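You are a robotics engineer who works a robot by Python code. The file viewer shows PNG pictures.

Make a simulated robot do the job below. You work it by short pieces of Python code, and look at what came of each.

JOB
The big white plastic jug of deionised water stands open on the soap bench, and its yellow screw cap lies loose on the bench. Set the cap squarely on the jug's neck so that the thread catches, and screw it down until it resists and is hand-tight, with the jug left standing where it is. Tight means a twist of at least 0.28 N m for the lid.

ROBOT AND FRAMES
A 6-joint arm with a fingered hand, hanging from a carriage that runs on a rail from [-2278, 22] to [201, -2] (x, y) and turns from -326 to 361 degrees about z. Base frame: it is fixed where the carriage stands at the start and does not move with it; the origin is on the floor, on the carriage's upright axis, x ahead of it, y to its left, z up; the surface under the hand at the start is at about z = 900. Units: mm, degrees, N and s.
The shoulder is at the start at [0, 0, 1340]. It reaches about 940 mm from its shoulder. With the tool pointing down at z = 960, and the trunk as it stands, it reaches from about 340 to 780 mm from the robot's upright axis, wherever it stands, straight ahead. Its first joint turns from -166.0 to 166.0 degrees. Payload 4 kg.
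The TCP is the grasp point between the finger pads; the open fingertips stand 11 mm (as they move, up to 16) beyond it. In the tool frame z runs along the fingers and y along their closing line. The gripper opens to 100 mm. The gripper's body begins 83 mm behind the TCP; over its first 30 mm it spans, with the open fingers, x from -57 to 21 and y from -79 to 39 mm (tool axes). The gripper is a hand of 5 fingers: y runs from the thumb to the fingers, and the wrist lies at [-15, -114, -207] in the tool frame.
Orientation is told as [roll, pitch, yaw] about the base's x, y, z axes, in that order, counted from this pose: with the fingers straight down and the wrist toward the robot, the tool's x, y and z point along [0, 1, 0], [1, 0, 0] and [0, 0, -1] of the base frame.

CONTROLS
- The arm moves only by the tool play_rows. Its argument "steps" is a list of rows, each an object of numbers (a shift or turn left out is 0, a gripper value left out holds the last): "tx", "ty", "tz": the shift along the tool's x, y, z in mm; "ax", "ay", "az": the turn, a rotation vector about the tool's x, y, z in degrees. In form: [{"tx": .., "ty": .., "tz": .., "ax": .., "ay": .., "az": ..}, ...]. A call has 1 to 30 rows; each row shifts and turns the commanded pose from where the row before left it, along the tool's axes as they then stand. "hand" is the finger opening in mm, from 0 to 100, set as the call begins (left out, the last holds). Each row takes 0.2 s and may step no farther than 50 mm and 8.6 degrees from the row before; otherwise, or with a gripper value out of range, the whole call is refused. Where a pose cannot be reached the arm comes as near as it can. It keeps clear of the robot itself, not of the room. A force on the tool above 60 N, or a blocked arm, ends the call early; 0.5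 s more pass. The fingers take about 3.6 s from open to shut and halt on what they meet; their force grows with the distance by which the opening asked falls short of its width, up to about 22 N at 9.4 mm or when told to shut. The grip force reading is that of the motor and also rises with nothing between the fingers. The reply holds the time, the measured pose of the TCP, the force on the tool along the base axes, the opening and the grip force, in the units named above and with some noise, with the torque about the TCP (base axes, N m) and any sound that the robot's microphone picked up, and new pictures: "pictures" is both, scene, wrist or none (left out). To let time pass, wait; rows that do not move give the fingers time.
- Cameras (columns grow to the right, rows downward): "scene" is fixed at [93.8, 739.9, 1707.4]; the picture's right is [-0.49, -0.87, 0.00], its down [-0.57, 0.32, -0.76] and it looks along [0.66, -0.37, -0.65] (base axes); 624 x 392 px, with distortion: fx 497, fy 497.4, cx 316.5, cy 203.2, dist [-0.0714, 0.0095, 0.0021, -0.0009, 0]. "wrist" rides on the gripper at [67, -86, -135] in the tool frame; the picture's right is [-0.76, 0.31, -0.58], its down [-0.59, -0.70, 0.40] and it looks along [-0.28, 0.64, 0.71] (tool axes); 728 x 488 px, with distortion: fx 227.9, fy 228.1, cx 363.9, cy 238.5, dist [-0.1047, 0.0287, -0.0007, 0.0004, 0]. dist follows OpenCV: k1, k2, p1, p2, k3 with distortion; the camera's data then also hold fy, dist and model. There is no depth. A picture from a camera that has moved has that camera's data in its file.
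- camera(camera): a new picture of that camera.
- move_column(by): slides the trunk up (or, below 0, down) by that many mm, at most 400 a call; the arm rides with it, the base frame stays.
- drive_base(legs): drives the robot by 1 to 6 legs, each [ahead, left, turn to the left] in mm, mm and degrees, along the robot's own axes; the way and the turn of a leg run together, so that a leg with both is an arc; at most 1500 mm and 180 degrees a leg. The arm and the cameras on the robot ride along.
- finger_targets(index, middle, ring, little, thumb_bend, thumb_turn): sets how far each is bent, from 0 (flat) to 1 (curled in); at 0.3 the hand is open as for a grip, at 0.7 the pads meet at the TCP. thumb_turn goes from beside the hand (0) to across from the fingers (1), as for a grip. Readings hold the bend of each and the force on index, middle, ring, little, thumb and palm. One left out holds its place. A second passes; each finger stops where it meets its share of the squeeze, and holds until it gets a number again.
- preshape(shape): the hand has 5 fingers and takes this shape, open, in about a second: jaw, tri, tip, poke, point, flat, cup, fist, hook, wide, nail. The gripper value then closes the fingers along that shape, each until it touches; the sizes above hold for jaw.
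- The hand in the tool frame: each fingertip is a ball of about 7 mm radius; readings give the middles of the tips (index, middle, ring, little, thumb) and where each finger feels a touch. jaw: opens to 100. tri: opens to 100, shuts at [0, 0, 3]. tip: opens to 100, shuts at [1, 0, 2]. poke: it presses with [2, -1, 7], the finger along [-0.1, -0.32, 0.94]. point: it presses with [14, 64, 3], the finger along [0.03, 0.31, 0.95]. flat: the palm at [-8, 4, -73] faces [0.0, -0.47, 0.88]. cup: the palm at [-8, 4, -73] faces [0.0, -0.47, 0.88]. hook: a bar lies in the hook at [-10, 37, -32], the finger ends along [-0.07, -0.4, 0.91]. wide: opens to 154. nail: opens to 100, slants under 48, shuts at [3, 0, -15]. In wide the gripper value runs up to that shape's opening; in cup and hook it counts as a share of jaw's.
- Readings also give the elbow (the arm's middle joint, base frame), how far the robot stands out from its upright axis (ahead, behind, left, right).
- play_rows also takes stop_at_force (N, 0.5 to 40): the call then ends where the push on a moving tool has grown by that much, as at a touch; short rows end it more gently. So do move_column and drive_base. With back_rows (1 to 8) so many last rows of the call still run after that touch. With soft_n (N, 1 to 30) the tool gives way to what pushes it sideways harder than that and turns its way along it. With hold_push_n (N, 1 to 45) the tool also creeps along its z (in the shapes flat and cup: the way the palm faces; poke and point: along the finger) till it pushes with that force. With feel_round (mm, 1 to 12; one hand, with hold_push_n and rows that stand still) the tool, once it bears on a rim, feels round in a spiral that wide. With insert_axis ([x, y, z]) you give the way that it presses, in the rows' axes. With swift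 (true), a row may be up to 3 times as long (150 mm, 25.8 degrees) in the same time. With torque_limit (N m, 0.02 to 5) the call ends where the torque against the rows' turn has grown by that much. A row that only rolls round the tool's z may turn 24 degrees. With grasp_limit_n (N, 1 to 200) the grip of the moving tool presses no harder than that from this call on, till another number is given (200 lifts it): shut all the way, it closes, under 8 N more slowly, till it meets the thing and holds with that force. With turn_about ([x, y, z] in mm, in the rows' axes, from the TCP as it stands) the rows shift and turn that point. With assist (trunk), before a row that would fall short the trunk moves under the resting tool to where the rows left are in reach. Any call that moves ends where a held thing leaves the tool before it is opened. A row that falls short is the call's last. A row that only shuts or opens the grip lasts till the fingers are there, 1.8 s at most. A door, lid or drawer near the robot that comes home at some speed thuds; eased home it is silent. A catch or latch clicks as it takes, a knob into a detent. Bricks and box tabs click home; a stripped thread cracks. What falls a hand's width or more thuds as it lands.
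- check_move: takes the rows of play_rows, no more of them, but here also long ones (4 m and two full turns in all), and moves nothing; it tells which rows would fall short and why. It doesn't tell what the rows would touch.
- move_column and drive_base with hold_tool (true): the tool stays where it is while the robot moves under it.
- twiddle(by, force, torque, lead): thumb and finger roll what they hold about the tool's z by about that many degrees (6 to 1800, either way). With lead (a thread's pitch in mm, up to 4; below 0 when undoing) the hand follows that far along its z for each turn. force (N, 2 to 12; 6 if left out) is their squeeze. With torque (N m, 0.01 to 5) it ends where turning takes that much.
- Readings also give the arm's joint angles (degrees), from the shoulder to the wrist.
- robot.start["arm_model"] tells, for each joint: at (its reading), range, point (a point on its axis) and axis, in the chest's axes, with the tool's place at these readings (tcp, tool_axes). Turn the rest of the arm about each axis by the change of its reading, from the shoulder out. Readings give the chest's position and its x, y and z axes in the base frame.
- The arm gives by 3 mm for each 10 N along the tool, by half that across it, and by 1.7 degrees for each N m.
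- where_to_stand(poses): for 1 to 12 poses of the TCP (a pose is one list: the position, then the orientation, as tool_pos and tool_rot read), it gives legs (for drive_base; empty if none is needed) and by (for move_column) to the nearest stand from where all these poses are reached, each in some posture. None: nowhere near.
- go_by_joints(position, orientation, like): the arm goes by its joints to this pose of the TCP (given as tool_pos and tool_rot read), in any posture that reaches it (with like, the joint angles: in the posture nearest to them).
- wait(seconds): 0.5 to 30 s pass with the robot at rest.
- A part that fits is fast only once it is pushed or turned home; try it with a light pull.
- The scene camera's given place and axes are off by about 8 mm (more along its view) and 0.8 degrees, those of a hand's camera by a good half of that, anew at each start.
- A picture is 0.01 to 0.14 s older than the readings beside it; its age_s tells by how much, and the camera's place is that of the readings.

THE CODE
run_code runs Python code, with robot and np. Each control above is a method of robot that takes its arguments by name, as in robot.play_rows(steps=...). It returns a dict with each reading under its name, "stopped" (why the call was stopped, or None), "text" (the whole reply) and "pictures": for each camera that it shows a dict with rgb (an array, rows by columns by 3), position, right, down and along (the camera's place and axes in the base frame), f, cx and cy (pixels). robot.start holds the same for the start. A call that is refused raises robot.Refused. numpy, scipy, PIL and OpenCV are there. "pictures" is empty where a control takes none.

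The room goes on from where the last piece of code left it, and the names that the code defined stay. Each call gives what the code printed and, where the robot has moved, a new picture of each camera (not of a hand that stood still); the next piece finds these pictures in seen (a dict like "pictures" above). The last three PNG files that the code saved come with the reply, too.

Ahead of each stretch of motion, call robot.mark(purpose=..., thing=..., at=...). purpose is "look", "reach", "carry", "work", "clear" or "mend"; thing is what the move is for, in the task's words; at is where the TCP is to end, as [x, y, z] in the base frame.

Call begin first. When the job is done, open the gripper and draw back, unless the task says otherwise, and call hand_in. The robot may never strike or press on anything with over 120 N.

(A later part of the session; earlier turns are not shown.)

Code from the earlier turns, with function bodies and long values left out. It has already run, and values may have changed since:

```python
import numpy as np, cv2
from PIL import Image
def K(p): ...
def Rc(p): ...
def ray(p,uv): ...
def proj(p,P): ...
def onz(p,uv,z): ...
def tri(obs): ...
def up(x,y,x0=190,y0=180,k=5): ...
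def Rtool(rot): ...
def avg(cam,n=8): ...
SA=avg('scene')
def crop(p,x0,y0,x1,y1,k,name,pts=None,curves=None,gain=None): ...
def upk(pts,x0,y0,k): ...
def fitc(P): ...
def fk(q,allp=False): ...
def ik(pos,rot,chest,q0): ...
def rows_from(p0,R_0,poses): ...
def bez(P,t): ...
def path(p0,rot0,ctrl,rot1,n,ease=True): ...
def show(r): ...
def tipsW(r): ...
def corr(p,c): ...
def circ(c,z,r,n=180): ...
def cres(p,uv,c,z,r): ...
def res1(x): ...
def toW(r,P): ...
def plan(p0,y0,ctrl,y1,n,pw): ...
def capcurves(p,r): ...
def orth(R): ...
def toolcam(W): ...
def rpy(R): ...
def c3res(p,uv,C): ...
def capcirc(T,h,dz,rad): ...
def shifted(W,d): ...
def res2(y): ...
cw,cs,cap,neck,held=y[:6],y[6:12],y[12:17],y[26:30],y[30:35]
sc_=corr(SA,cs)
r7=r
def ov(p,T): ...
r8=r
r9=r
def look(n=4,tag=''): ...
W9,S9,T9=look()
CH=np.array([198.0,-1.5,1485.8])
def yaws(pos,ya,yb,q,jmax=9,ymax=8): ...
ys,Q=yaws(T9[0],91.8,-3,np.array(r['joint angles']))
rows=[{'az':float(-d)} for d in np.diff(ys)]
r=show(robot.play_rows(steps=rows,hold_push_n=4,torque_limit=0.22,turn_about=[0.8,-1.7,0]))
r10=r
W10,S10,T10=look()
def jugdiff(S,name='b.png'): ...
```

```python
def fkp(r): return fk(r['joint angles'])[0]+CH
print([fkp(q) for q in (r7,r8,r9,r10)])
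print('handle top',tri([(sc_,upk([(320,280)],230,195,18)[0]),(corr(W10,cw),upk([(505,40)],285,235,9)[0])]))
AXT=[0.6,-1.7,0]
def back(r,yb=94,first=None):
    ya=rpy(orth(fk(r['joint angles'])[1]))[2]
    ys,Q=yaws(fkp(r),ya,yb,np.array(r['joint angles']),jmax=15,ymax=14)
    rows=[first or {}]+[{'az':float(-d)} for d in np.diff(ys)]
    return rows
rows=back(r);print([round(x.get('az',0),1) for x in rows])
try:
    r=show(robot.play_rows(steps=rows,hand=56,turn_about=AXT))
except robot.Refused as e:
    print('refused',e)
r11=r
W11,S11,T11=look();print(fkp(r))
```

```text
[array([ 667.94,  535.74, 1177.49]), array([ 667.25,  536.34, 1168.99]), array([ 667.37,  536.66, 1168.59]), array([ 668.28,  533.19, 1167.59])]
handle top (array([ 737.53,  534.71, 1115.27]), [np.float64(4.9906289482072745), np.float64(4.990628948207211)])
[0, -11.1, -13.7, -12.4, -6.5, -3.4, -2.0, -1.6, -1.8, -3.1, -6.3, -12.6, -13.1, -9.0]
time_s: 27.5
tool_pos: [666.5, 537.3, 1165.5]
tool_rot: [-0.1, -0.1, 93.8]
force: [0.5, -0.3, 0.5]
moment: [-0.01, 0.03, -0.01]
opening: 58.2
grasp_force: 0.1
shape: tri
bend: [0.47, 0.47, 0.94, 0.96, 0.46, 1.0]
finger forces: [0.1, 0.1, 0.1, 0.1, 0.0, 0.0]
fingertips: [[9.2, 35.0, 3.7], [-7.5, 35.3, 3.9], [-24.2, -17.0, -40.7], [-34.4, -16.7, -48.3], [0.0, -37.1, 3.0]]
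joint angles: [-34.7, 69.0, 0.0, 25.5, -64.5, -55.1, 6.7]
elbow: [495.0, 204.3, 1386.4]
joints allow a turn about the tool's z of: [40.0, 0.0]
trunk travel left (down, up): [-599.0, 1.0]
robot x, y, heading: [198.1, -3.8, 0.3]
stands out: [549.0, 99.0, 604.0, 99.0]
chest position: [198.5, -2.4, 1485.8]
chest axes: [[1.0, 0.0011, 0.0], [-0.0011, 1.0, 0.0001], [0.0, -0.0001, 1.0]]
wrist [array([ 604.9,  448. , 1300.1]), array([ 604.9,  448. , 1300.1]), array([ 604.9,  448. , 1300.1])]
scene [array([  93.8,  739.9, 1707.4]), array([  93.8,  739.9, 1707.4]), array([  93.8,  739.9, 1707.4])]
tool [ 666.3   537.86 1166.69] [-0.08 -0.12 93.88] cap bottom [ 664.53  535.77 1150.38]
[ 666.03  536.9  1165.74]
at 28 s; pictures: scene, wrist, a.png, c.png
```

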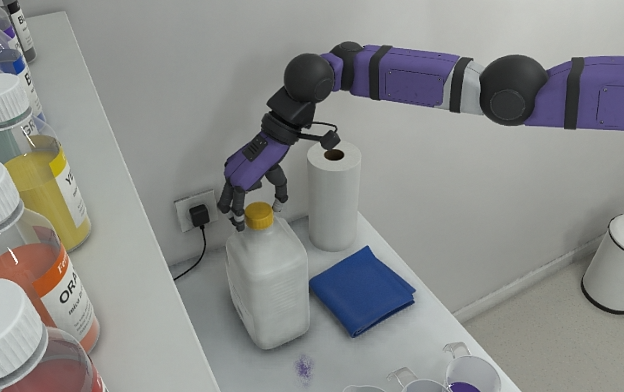

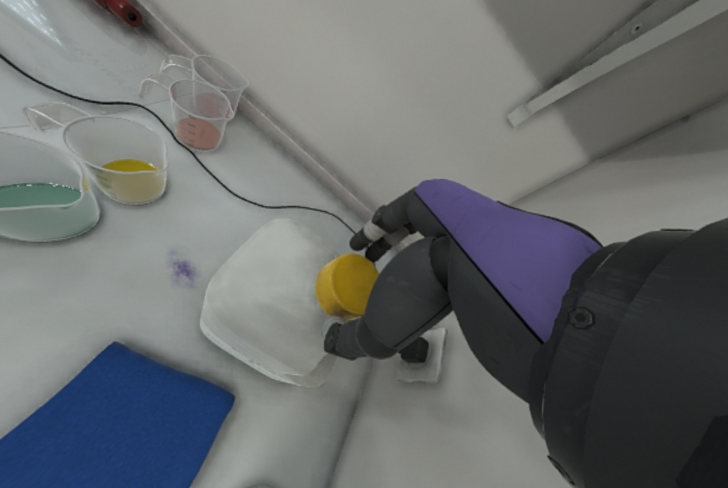

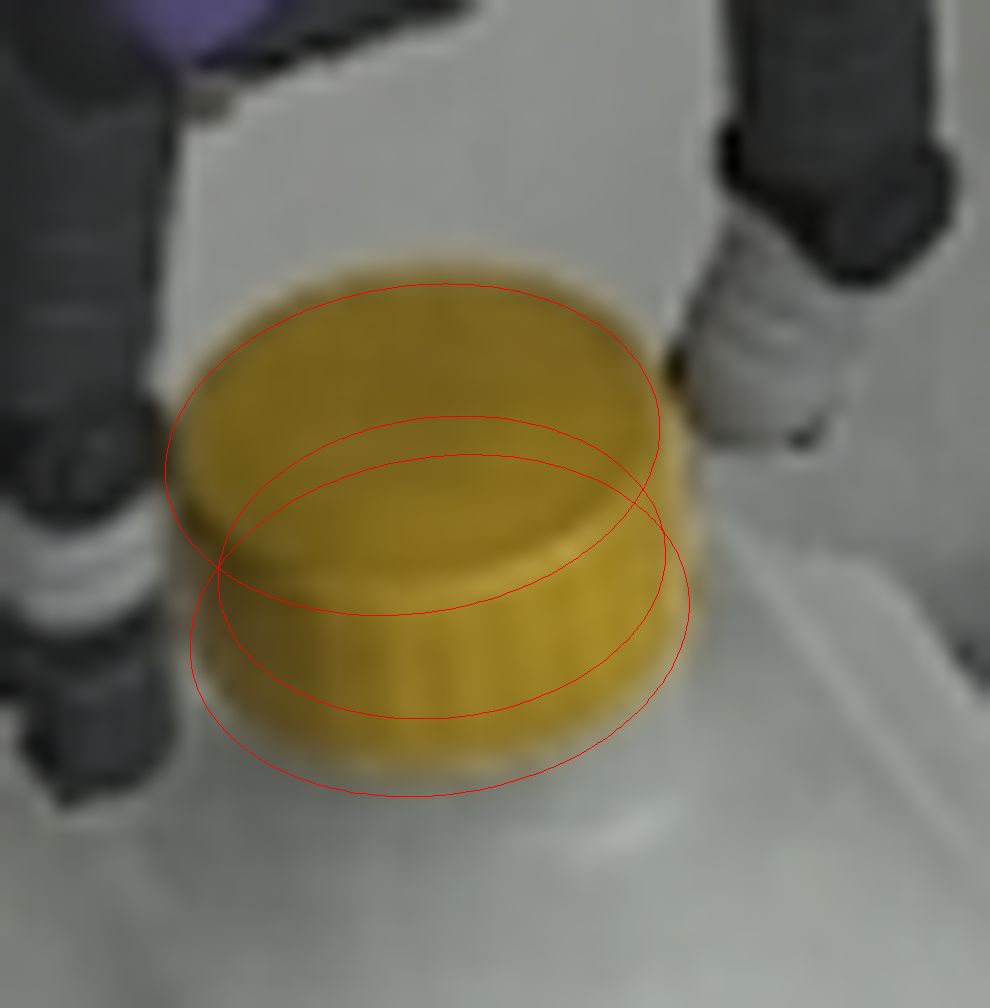

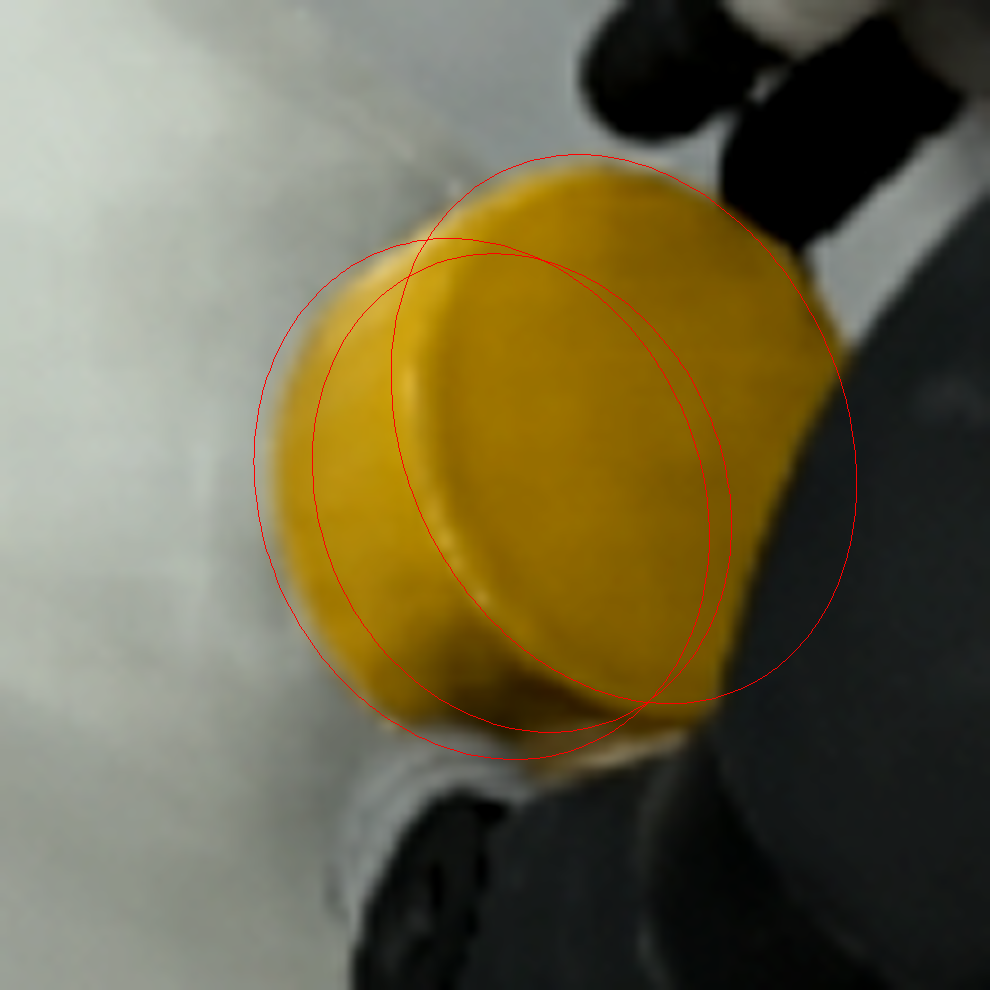

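```python
AXW=np.array([666.3,534.4])
def axt(r):
    R=orth(fk(r['joint angles'])[1]);d=np.r_[AXW-fkp(r)[:2],0]@R;return [round(float(d[0]),2),round(float(d[1]),2),0]
def stroke(r,yb=-4,ymax=8):
    ya=rpy(orth(fk(r['joint angles'])[1]))[2]
    ys,Q=yaws(fkp(r),ya,yb,np.array(r['joint angles']),jmax=9,ymax=ymax)
    return [{'az':float(-d)} for d in np.diff(ys)]
rows=stroke(r);a=axt(r);print(a)
r=show(robot.play_rows(steps=[{}],hand=0))
if r['grasp_force']>15 and np.hypot(*r['force'][:2])<7:
    r=show(robot.play_rows(steps=rows,hold_push_n=4,torque_limit=0.22,turn_about=a))
r12=r
W12,S12,T12=look();print(fkp(r));jugdiff(S12)
```

```text
[-0.1, -2.51, 0]
time_s: 29.2
tool_pos: [666.2, 538.4, 1166.4]
tool_rot: [-0.2, -0.2, 93.8]
force: [0.2, 2.4, 0.9]
mean force: [-0.05, 1.17, 0.27]
moment: [0.04, -0.01, -0.04]
opening: 32.1
grasp_force: 22.3
shape: tri
bend: [0.57, 0.57, 0.98, 1.0, 0.55, 1.0]
finger forces: [10.8, 13.2, 0.1, 0.0, 21.2, 0.0]
fingertips: [[10.3, 21.8, 4.2], [-8.0, 23.1, 5.1], [-23.4, -18.9, -47.3], [-31.2, -16.7, -56.8], [-0.3, -31.2, 2.1]]
touch: [[7.7, 19.4, 3.8], [-7.2, 18.6, 5.7], -, -, [0.9, -27.2, 3.2]]
joint angles: [-34.7, 69.0, 0.0, 25.6, -64.6, -55.0, 6.7]
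elbow: [495.0, 204.3, 1386.4]
joints allow a turn about the tool's z of: [40.0, 0.0]
trunk travel left (down, up): [-599.0, 1.0]
robot x, y, heading: [198.1, -3.8, 0.3]
stands out: [549.0, 99.0, 596.0, 98.0]
chest position: [198.4, -2.3, 1485.8]
chest axes: [[1.0, 0.0011, 0.0], [-0.0011, 1.0, 0.0002], [0.0, -0.0002, 1.0]]
time_s: 34.0
tool_pos: [669.9, 534.4, 1164.2]
tool_rot: [0.6, -0.3, -3.7]
force: [1.7, 0.0, 3.3]
moment: [0.01, -0.01, 0.01]
opening: 32.1
grasp_force: 21.8
shape: tri
bend: [0.58, 0.57, 1.0, 1.0, 0.55, 1.0]
finger forces: [12.7, 15.7, 0.0, 0.0, 24.1, 0.0]
fingertips: [[9.4, 21.9, 4.0], [-8.7, 23.2, 3.5], [-22.7, -19.1, -54.7], [-32.1, -16.9, -62.8], [-0.3, -31.2, 2.1]]
touch: [[7.2, 19.0, 3.7], [-6.9, 18.2, 3.9], -, -, [-0.7, -26.9, 3.2]]
joint angles: [-62.7, 67.7, 0.0, 28.5, 73.8, -54.9, -9.0]
elbow: [363.6, 314.6, 1378.2]
joints allow a turn about the tool's z of: [0.0, -40.0]
trunk travel left (down, up): [-599.0, 1.0]
robot x, y, heading: [198.1, -3.8, 0.3]
stands out: [528.0, 95.0, 627.0, 95.0]
chest position: [198.6, -2.3, 1485.8]
chest axes: [[1.0, 0.001, 0.0003], [-0.001, 1.0, 0.0002], [-0.0003, -0.0002, 1.0]]
wrist [array([ 587.5,  606. , 1299.9]), array([ 587.5,  606. , 1299.9]), array([ 587.5,  606. , 1299.9])]
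scene [array([  93.8,  739.9, 1707.4]), array([  93.8,  739.9, 1707.4]), array([  93.8,  739.9, 1707.4])]
tool [ 668.63  534.15 1166.12] [ 0.39 -0.23 -3.85] cap bottom [ 666.84  536.33 1149.81]
[ 670.32  534.49 1165.37]
at 34 s; pictures: scene, wrist, a.png, c.png, b.png
```

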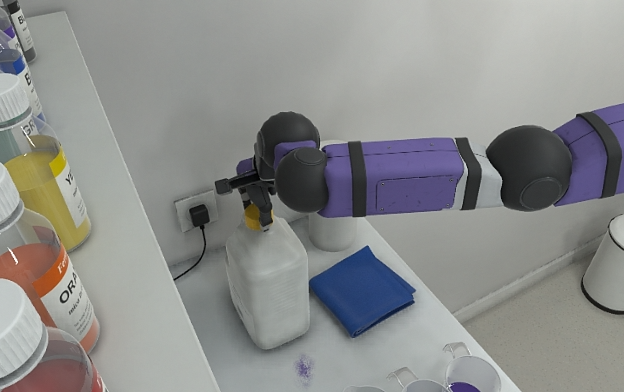

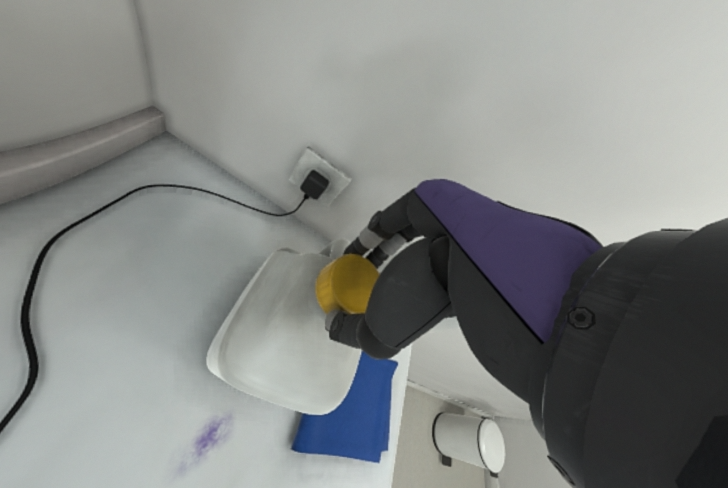

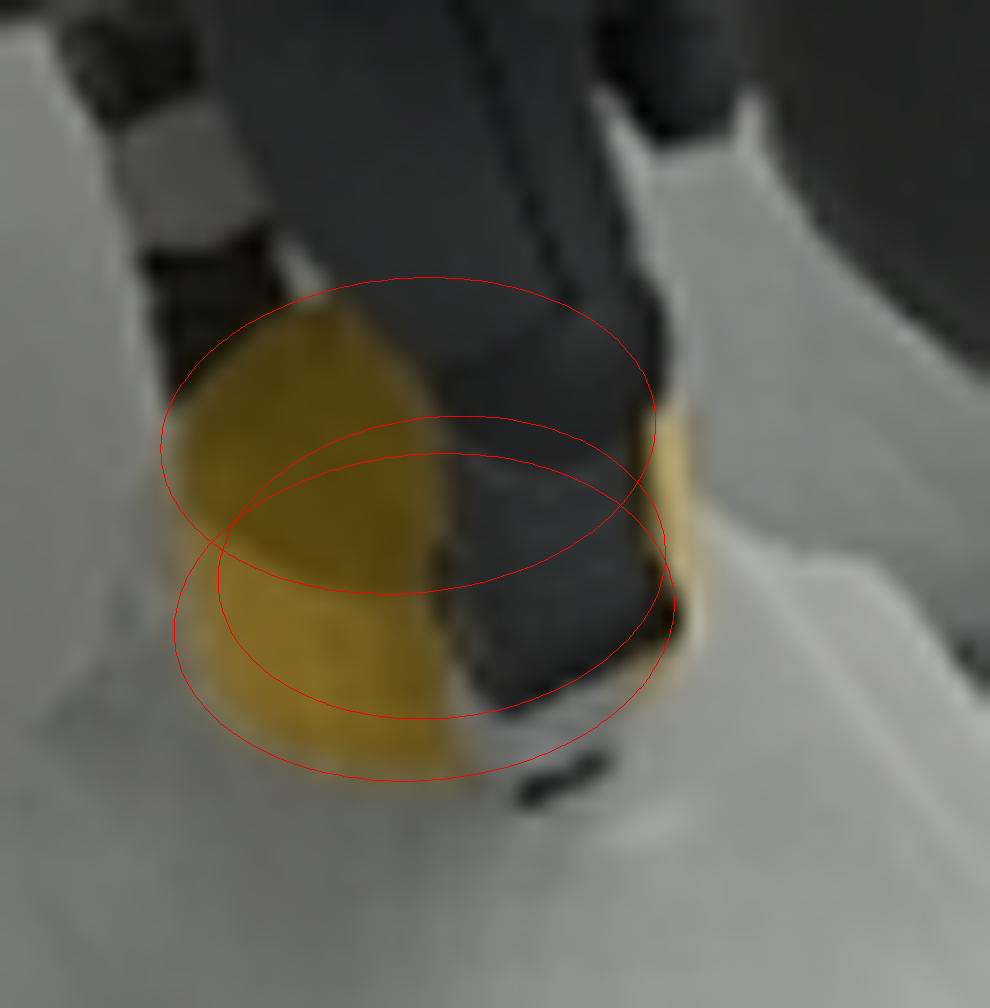

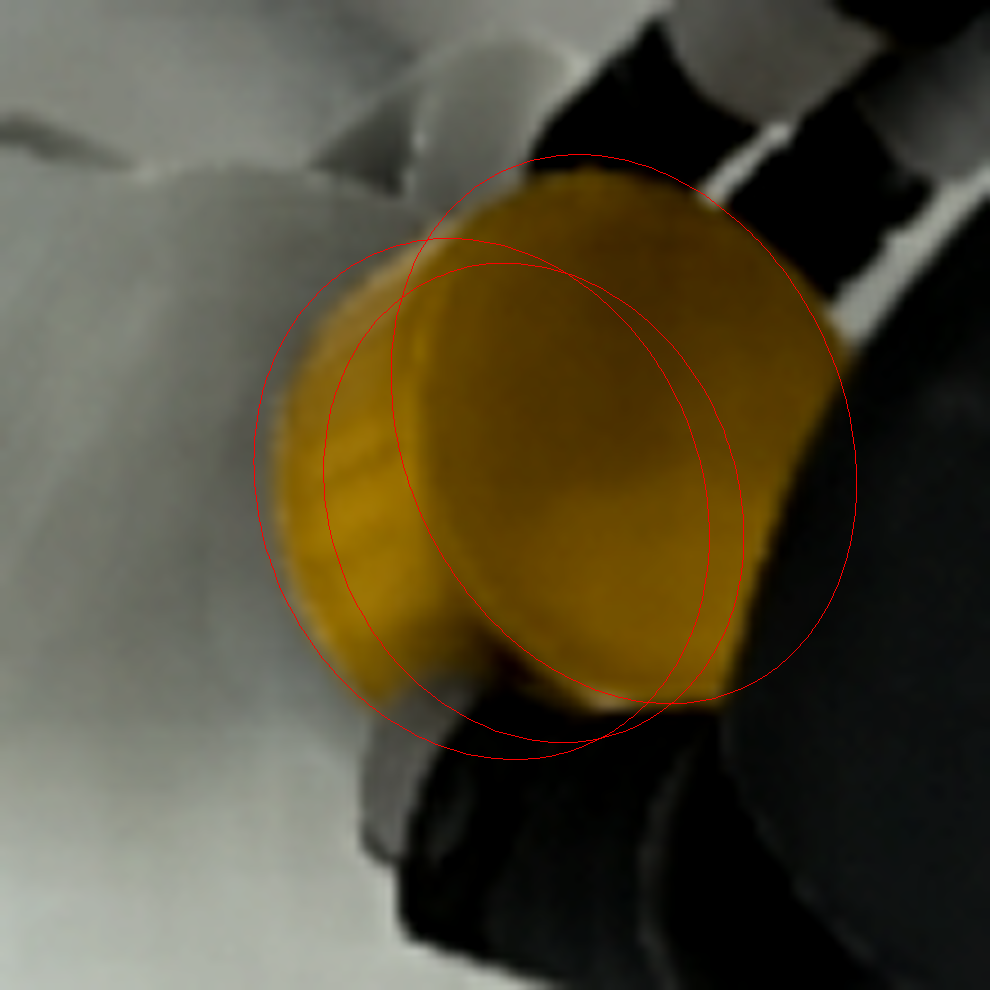

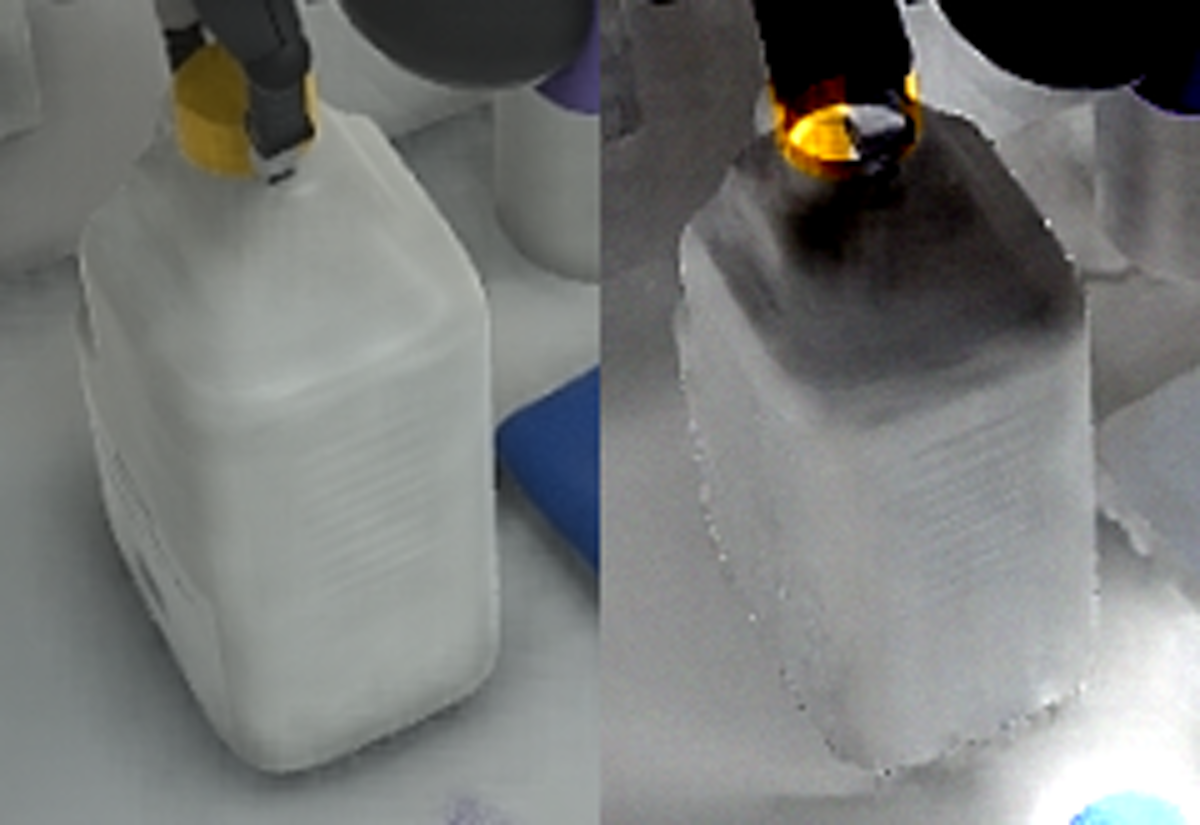

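```python
def cycle(r,a,lim=0.22,ymax=8):
    rows=back(r);rows[1]['tz']=-1.5
    r=show(robot.play_rows(steps=rows,hand=56,turn_about=a));print('fk',fkp(r))
    Sf=avg('scene',4);Wf=avg('wrist',3);FREE.append((Sf,Wf))
    if r['stopped'] or np.linalg.norm(fkp(r)[:2]-[666.2,536.9])>2.5: return r,a
    rows=stroke(r,ymax=ymax);a=axt(r);print(a)
    r=show(robot.play_rows(steps=[{}],hand=0))
    if r['grasp_force']>15 and np.hypot(*r['force'][:2])<7:
        r=show(robot.play_rows(steps=rows,hold_push_n=4,torque_limit=lim,turn_about=a))
    print('fk',fkp(r));return r,a
FREE=[(S11,W11)]
r,a=cycle(r,a);r13=r
W13,S13,T13=look();jugdiff(S13)
def ycen(S):
    im=S['rgb'][190:245,235:290].astype(float);yv=(im[...,0]+im[...,1])/2-im[...,2];w=np.clip(yv/(im[...,:2].mean(2)+1)/.6,0,1);w[w<.15]=0
    v,u=np.mgrid[190:245,235:290];return (w*u).sum()/w.sum(),(w*v).sum()/w.sum(),w.sum()
print([np.round(ycen(S),2) for S,W in FREE])
```

```text
time_s: 38.1
tool_pos: [665.7, 535.8, 1164.2]
tool_rot: [-0.2, 0.0, 94.2]
force: [0.1, 0.8, 0.0]
moment: [-0.01, -0.02, 0.01]
opening: 58.1
grasp_force: 0.0
shape: tri
bend: [0.48, 0.47, 0.93, 0.96, 0.46, 1.0]
finger forces: [0.0, 0.1, 0.1, 0.0, 0.0, 0.0]
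fingertips: [[9.4, 34.5, 4.3], [-8.8, 35.2, 4.2], [-23.0, -16.1, -39.5], [-33.1, -16.6, -49.4], [-0.7, -36.2, 2.6]]
joint angles: [-34.7, 68.8, 0.0, 25.9, -64.7, -55.2, 6.6]
elbow: [495.0, 202.2, 1386.5]
joints allow a turn about the tool's z of: [40.0, 0.0]
trunk travel left (down, up): [-599.0, 1.0]
robot x, y, heading: [198.1, -3.8, 0.3]
stands out: [549.0, 99.0, 603.0, 99.0]
chest position: [198.4, -2.5, 1485.8]
chest axes: [[1.0, 0.0011, 0.0], [-0.0011, 1.0, -0.0001], [0.0, 0.0001, 1.0]]
fk [ 665.89  536.61 1165.38]
scene [array([  93.8,  739.9, 1707.4]), array([  93.8,  739.9, 1707.4]), array([  93.8,  739.9, 1707.4])]
wrist [array([ 605.1,  446.1, 1298.6]), array([ 605.1,  446.1, 1298.6]), array([ 605.1,  446.1, 1298.6])]
[-0.25, -2.23, 0]
time_s: 39.8
tool_pos: [666.3, 535.0, 1164.4]
tool_rot: [-0.2, -0.1, 93.8]
force: [1.4, 2.6, -0.2]
mean force: [0.43, 1.01, -0.03]
moment: [-0.01, 0.01, -0.06]
opening: 35.3
grasp_force: 21.9
shape: tri
bend: [0.57, 0.57, 0.98, 1.0, 0.55, 1.0]
finger forces: [12.0, 12.3, 0.0, 0.1, 21.8, 0.1]
fingertips: [[10.0, 23.5, 3.6], [-8.1, 23.5, 3.6], [-23.0, -17.6, -47.7], [-31.1, -17.1, -57.2], [0.7, -30.9, 3.0]]
touch: [[8.4, 19.3, 4.6], [-7.0, 20.0, 4.1], -, -, [1.1, -25.6, 2.5]]
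joint angles: [-34.7, 68.8, 0.0, 25.8, -64.5, -55.2, 6.6]
elbow: [498.1, 203.1, 1387.8]
joints allow a turn about the tool's z of: [40.0, 0.0]
trunk travel left (down, up): [-599.0, 1.0]
robot x, y, heading: [200.1, -4.6, 0.3]
stands out: [549.0, 98.0, 597.0, 98.0]
chest position: [198.5, -2.3, 1485.8]
chest axes: [[1.0, 0.001, 0.0001], [-0.001, 1.0, 0.0002], [-0.0001, -0.0002, 1.0]]
time_s: 44.9
tool_pos: [667.6, 536.1, 1164.9]
tool_rot: [0.3, -0.1, 32.0]
force: [0.9, 0.3, 0.4]
moment: [0.0, -0.02, 0.17]
opening: 33.5
grasp_force: 22.0
shape: tri
bend: [0.57, 0.57, 1.0, 1.0, 0.58, 1.0]
finger forces: [12.9, 10.0, 0.0, 0.0, 22.5, 0.1]
fingertips: [[9.2, 23.5, 3.4], [-10.4, 23.3, 3.9], [-22.8, -20.3, -55.0], [-31.7, -16.6, -62.8], [-1.1, -30.6, 3.2]]
touch: [[7.8, 19.5, 3.6], [-8.6, 19.3, 4.4], -, -, [0.2, -25.8, 2.6]]
joint angles: [-56.7, 51.5, 0.0, 62.9, 55.5, -72.4, -33.8]
elbow: [369.9, 260.7, 1284.5]
joints allow a turn about the tool's z of: [40.0, -10.0]
trunk travel left (down, up): [-599.0, 1.0]
robot x, y, heading: [200.0, -4.6, 0.3]
stands out: [529.0, 98.0, 577.0, 100.0]
chest position: [198.5, -2.3, 1485.8]
chest axes: [[1.0, 0.001, 0.0001], [-0.001, 1.0, 0.0001], [-0.0001, -0.0001, 1.0]]
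stopped in row 18: the torque grew by the amount asked; the commanded pose is now the measured one
fk [ 668.41  536.45 1164.75]
wrist [array([ 560.6,  546.9, 1299. ]), array([ 560.6,  546.9, 1299. ]), array([ 560.6,  546.9, 1299. ])]
scene [array([  93.8,  739.9, 1707.4]), array([  93.8,  739.9, 1707.4]), array([  93.8,  739.9, 1707.4])]
tool [ 668.24  535.72 1165.09] [ 0.32 -0.1  31.92] cap bottom [ 665.49  536.4  1148.79]
[array([258.73, 215.3 , 692.52]), array([258.78, 215.85, 687.22])]
at 45 s; pictures: scene, wrist, a.png, c.png, b.png
```

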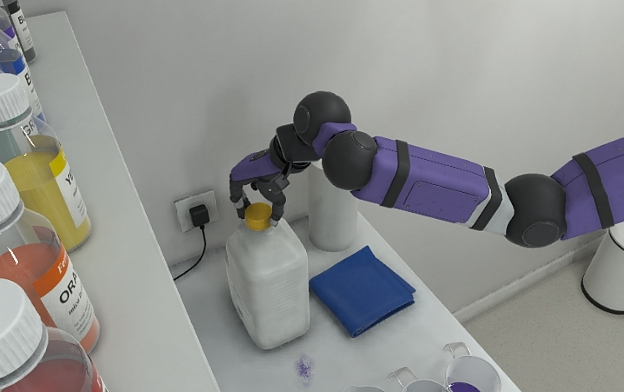

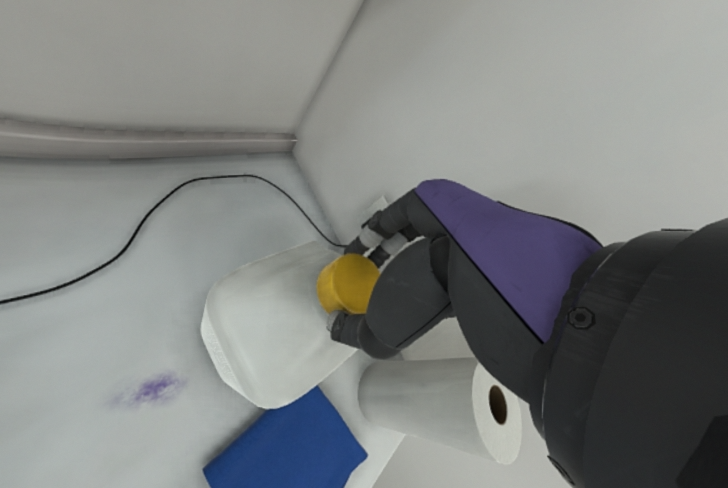

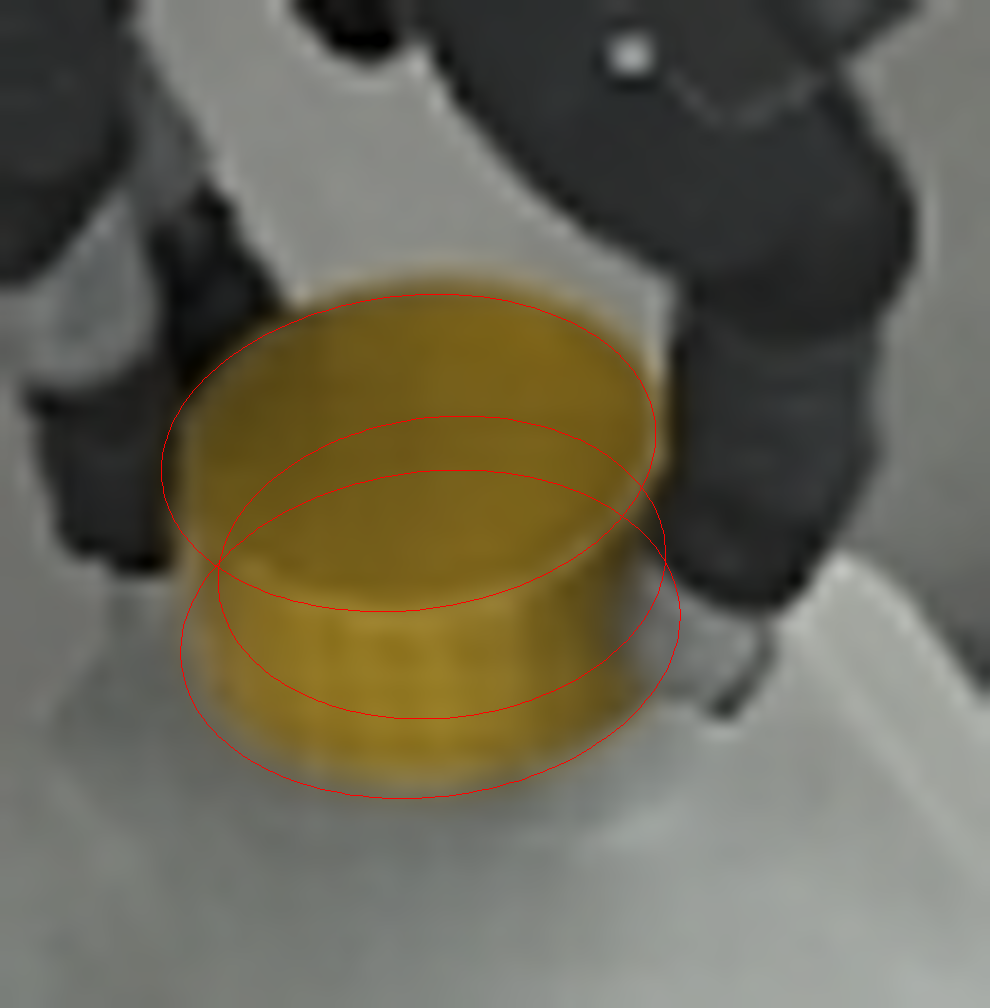

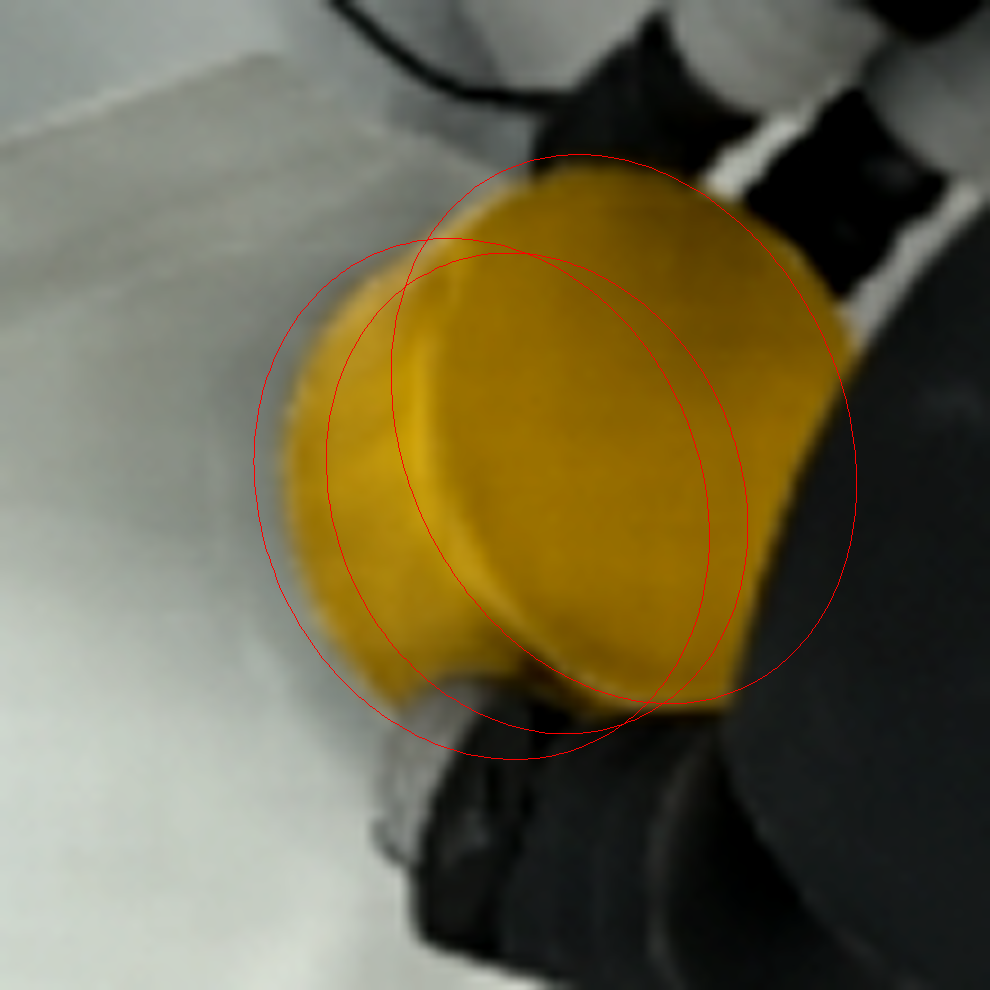

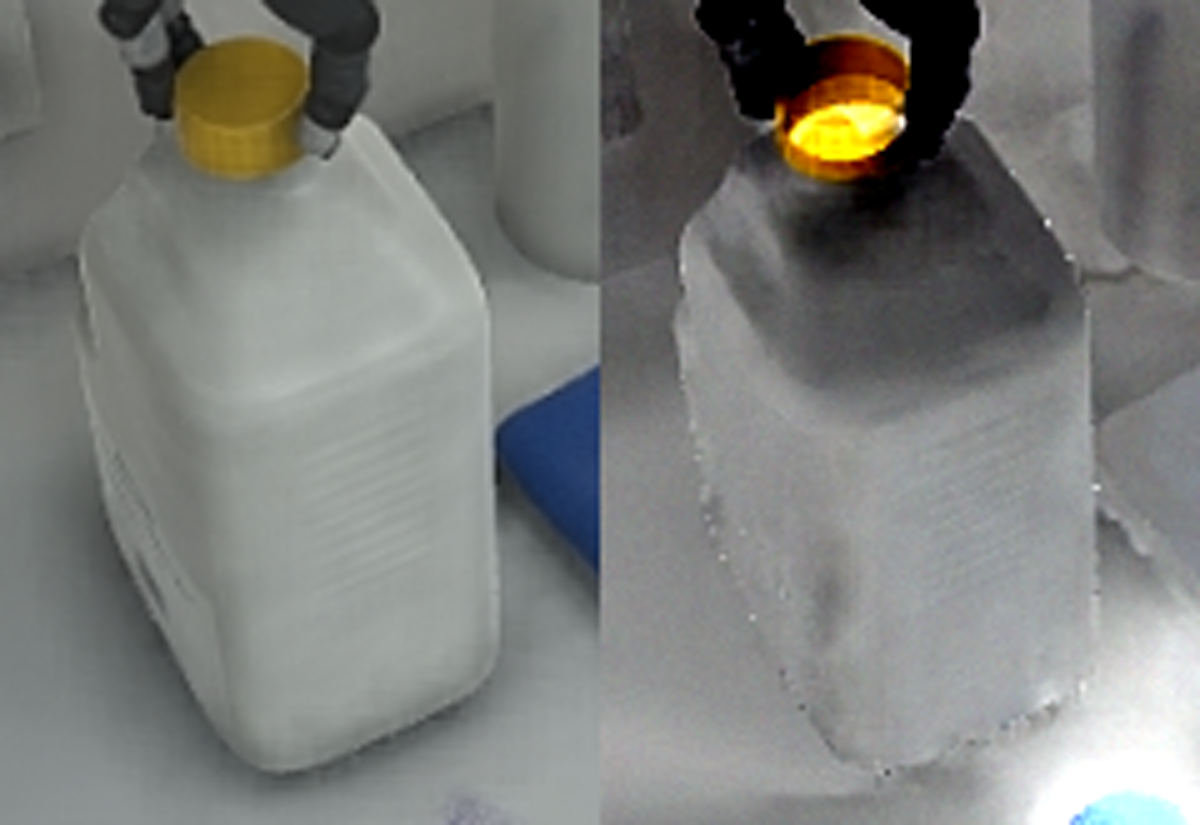

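```python
r=show(robot.play_rows(steps=[{'az':1.5}]*12,hold_push_n=5,torque_limit=0.22,turn_about=a));r14=r
W14,S14,T14=look();jugdiff(S14);print(fkp(r))
```

```text
time_s: 48.3
tool_pos: [668.1, 536.2, 1164.9]
tool_rot: [0.4, -0.5, 23.1]
force: [-0.7, -0.7, 3.3]
moment: [-0.02, 0.01, 0.31]
opening: 31.5
grasp_force: 22.5
shape: tri
bend: [0.57, 0.56, 1.0, 1.0, 0.58, 1.0]
finger forces: [13.0, 10.9, 0.0, 0.0, 21.2, 0.0]
fingertips: [[9.2, 23.5, 3.4], [-9.6, 24.5, 4.3], [-22.8, -20.3, -55.0], [-31.7, -16.6, -62.8], [-0.2, -31.0, 3.4]]
touch: [[7.6, 18.4, 3.3], [-8.3, 20.0, 4.5], -, -, [-1.1, -27.4, 3.3]]
joint angles: [-58.9, 54.4, 0.0, 57.3, 64.7, -67.1, -32.9]
elbow: [363.3, 272.0, 1302.6]
joints allow a turn about the tool's z of: [30.0, -10.0]
trunk travel left (down, up): [-599.0, 1.0]
robot x, y, heading: [200.0, -4.6, 0.3]
stands out: [530.0, 97.0, 576.0, 99.0]
chest position: [198.5, -2.4, 1485.7]
chest axes: [[1.0, 0.001, 0.0001], [-0.001, 1.0, 0.0], [-0.0001, 0.0, 1.0]]
stopped in row 7: the torque grew by the amount asked; the commanded pose is now the measured one
wrist [array([ 562.9,  563.3, 1299.6]), array([ 562.9,  563.3, 1299.6]), array([ 562.9,  563.3, 1299.6])]
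scene [array([  93.8,  739.9, 1707.4]), array([  93.8,  739.9, 1707.4]), array([  93.8,  739.9, 1707.4])]
tool [ 668.2   536.16 1166.12] [ 0.38 -0.43 23.09] cap bottom [ 665.67  537.31 1149.81]
[ 668.73  536.41 1163.98]
at 48 s; pictures: scene, wrist, a.png, c.png, b.png
```

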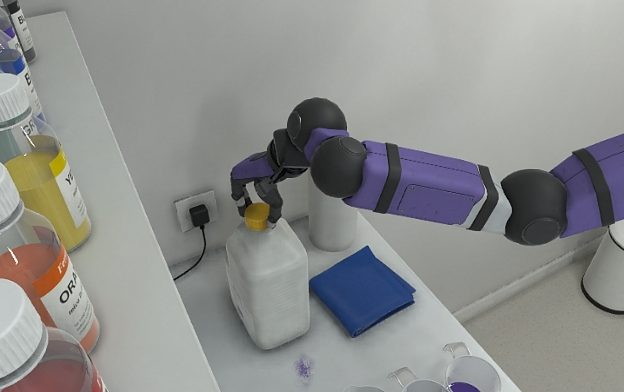

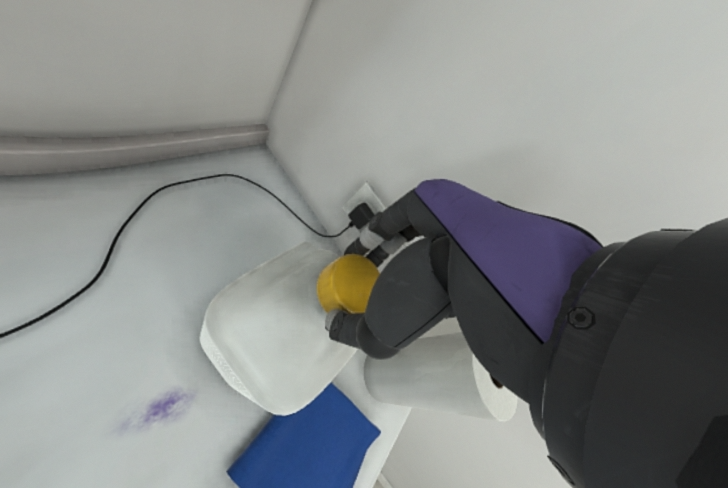

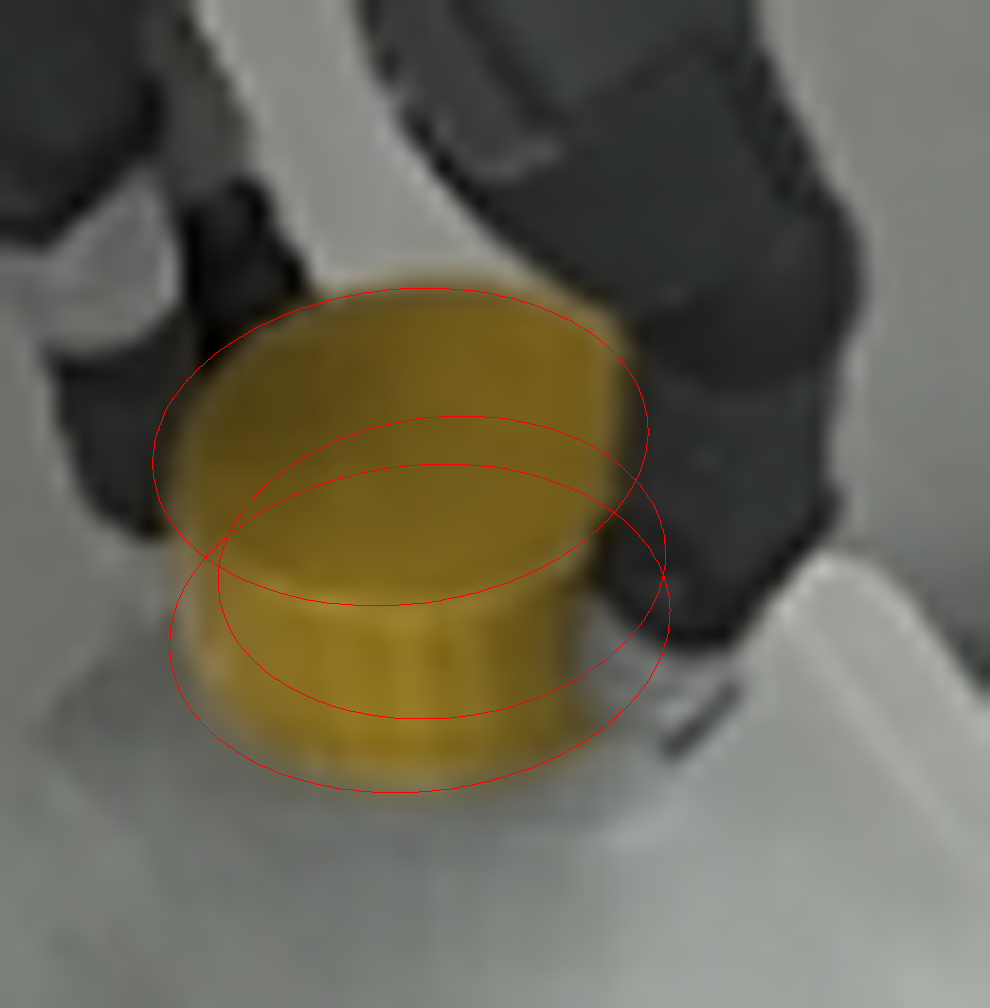

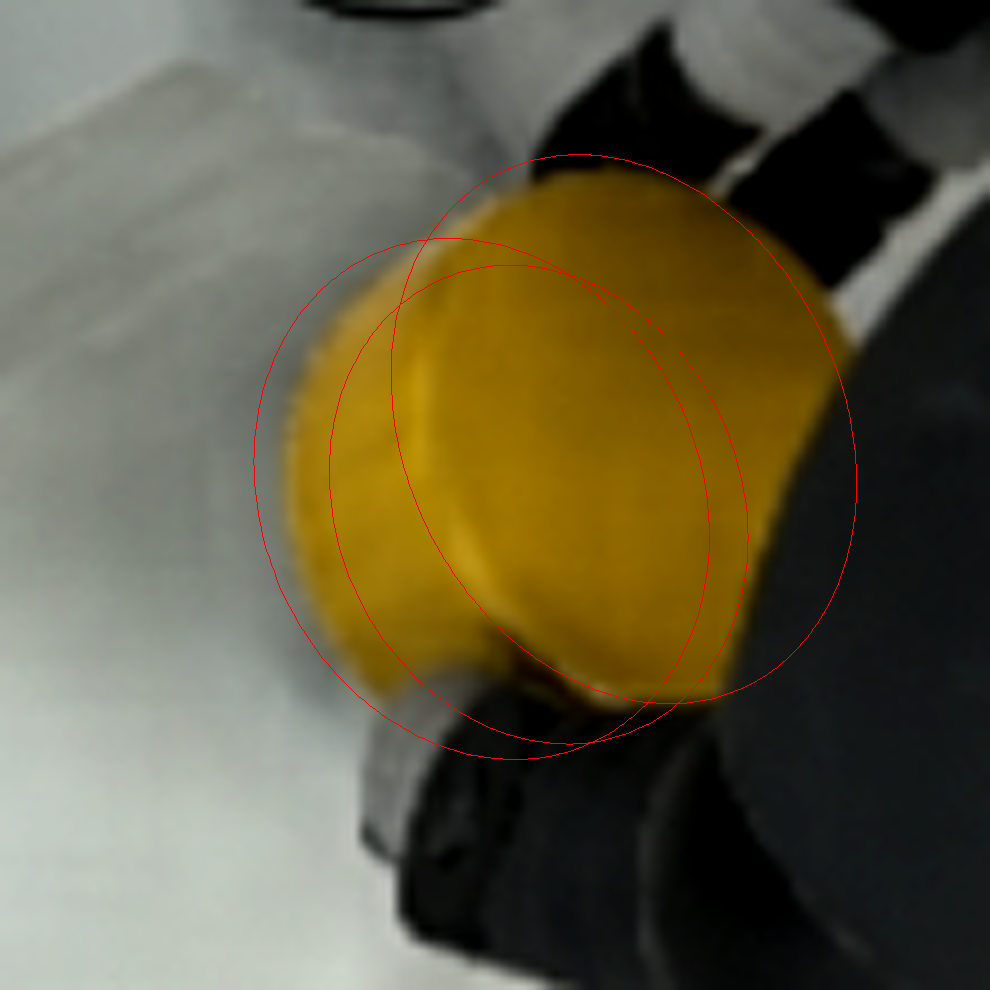

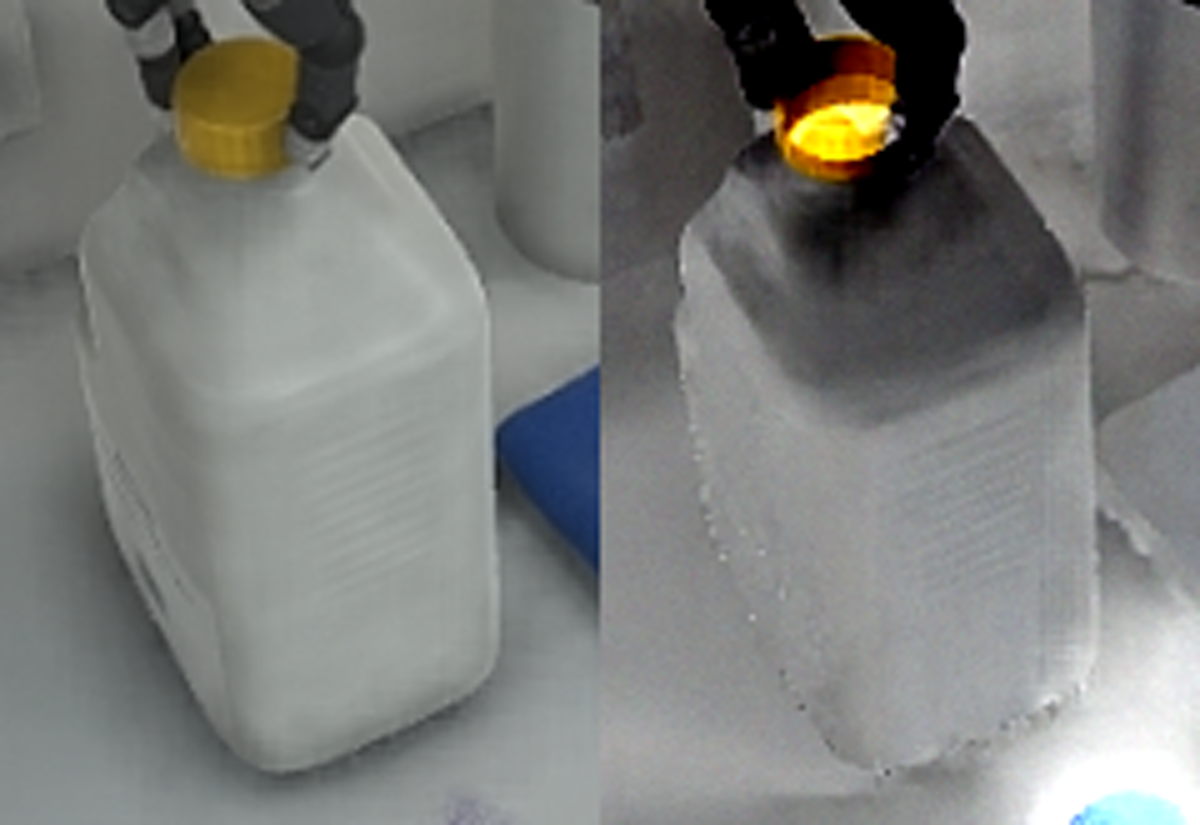

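```python
r=show(robot.play_rows(steps=[{'az':1.2}]*5+[{}],hold_push_n=5,torque_limit=0.16,turn_about=a));r15=r
W15,S15,T15=look();jugdiff(S15);print(fkp(r))
```

```text
time_s: 50.5
tool_pos: [668.2, 536.8, 1163.9]
tool_rot: [0.2, -0.5, 17.2]
force: [0.7, -0.1, 5.7]
moment: [-0.02, -0.04, 0.45]
opening: 31.4
grasp_force: 21.8
shape: tri
bend: [0.57, 0.56, 1.0, 1.0, 0.58, 1.0]
finger forces: [13.0, 11.6, 0.0, 0.0, 20.8, 0.0]
fingertips: [[9.2, 23.5, 3.4], [-9.2, 24.4, 5.7], [-22.8, -20.3, -55.0], [-31.7, -16.6, -62.8], [-1.0, -30.9, 2.9]]
touch: [[8.3, 18.9, 3.5], [-8.0, 20.8, 4.3], -, -, [-2.2, -25.7, 2.4]]
joint angles: [-60.1, 56.6, 0.0, 52.7, 68.9, -63.8, -30.1]
elbow: [363.9, 286.3, 1310.5]
joints allow a turn about the tool's z of: [20.0, -20.0]
trunk travel left (down, up): [-599.0, 1.0]
robot x, y, heading: [200.0, -4.6, 0.3]
stands out: [530.0, 97.0, 589.0, 98.0]
chest position: [198.6, -2.2, 1485.8]
chest axes: [[1.0, 0.0011, 0.0003], [-0.0011, 1.0, 0.0003], [-0.0003, -0.0003, 1.0]]
wrist [array([ 565.8,  574.5, 1298. ]), array([ 565.8,  574.5, 1298. ]), array([ 565.8,  574.5, 1298. ])]
scene [array([  93.8,  739.9, 1707.4]), array([  93.8,  739.9, 1707.4]), array([  93.8,  739.9, 1707.4])]
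tool [ 667.89  536.35 1164.71] [ 0.27 -0.47 17.14] cap bottom [ 665.51  537.72 1148.4 ]
[ 668.75  535.92 1163.16]
at 51 s; pictures: scene, wrist, a.png, c.png, b.png
```

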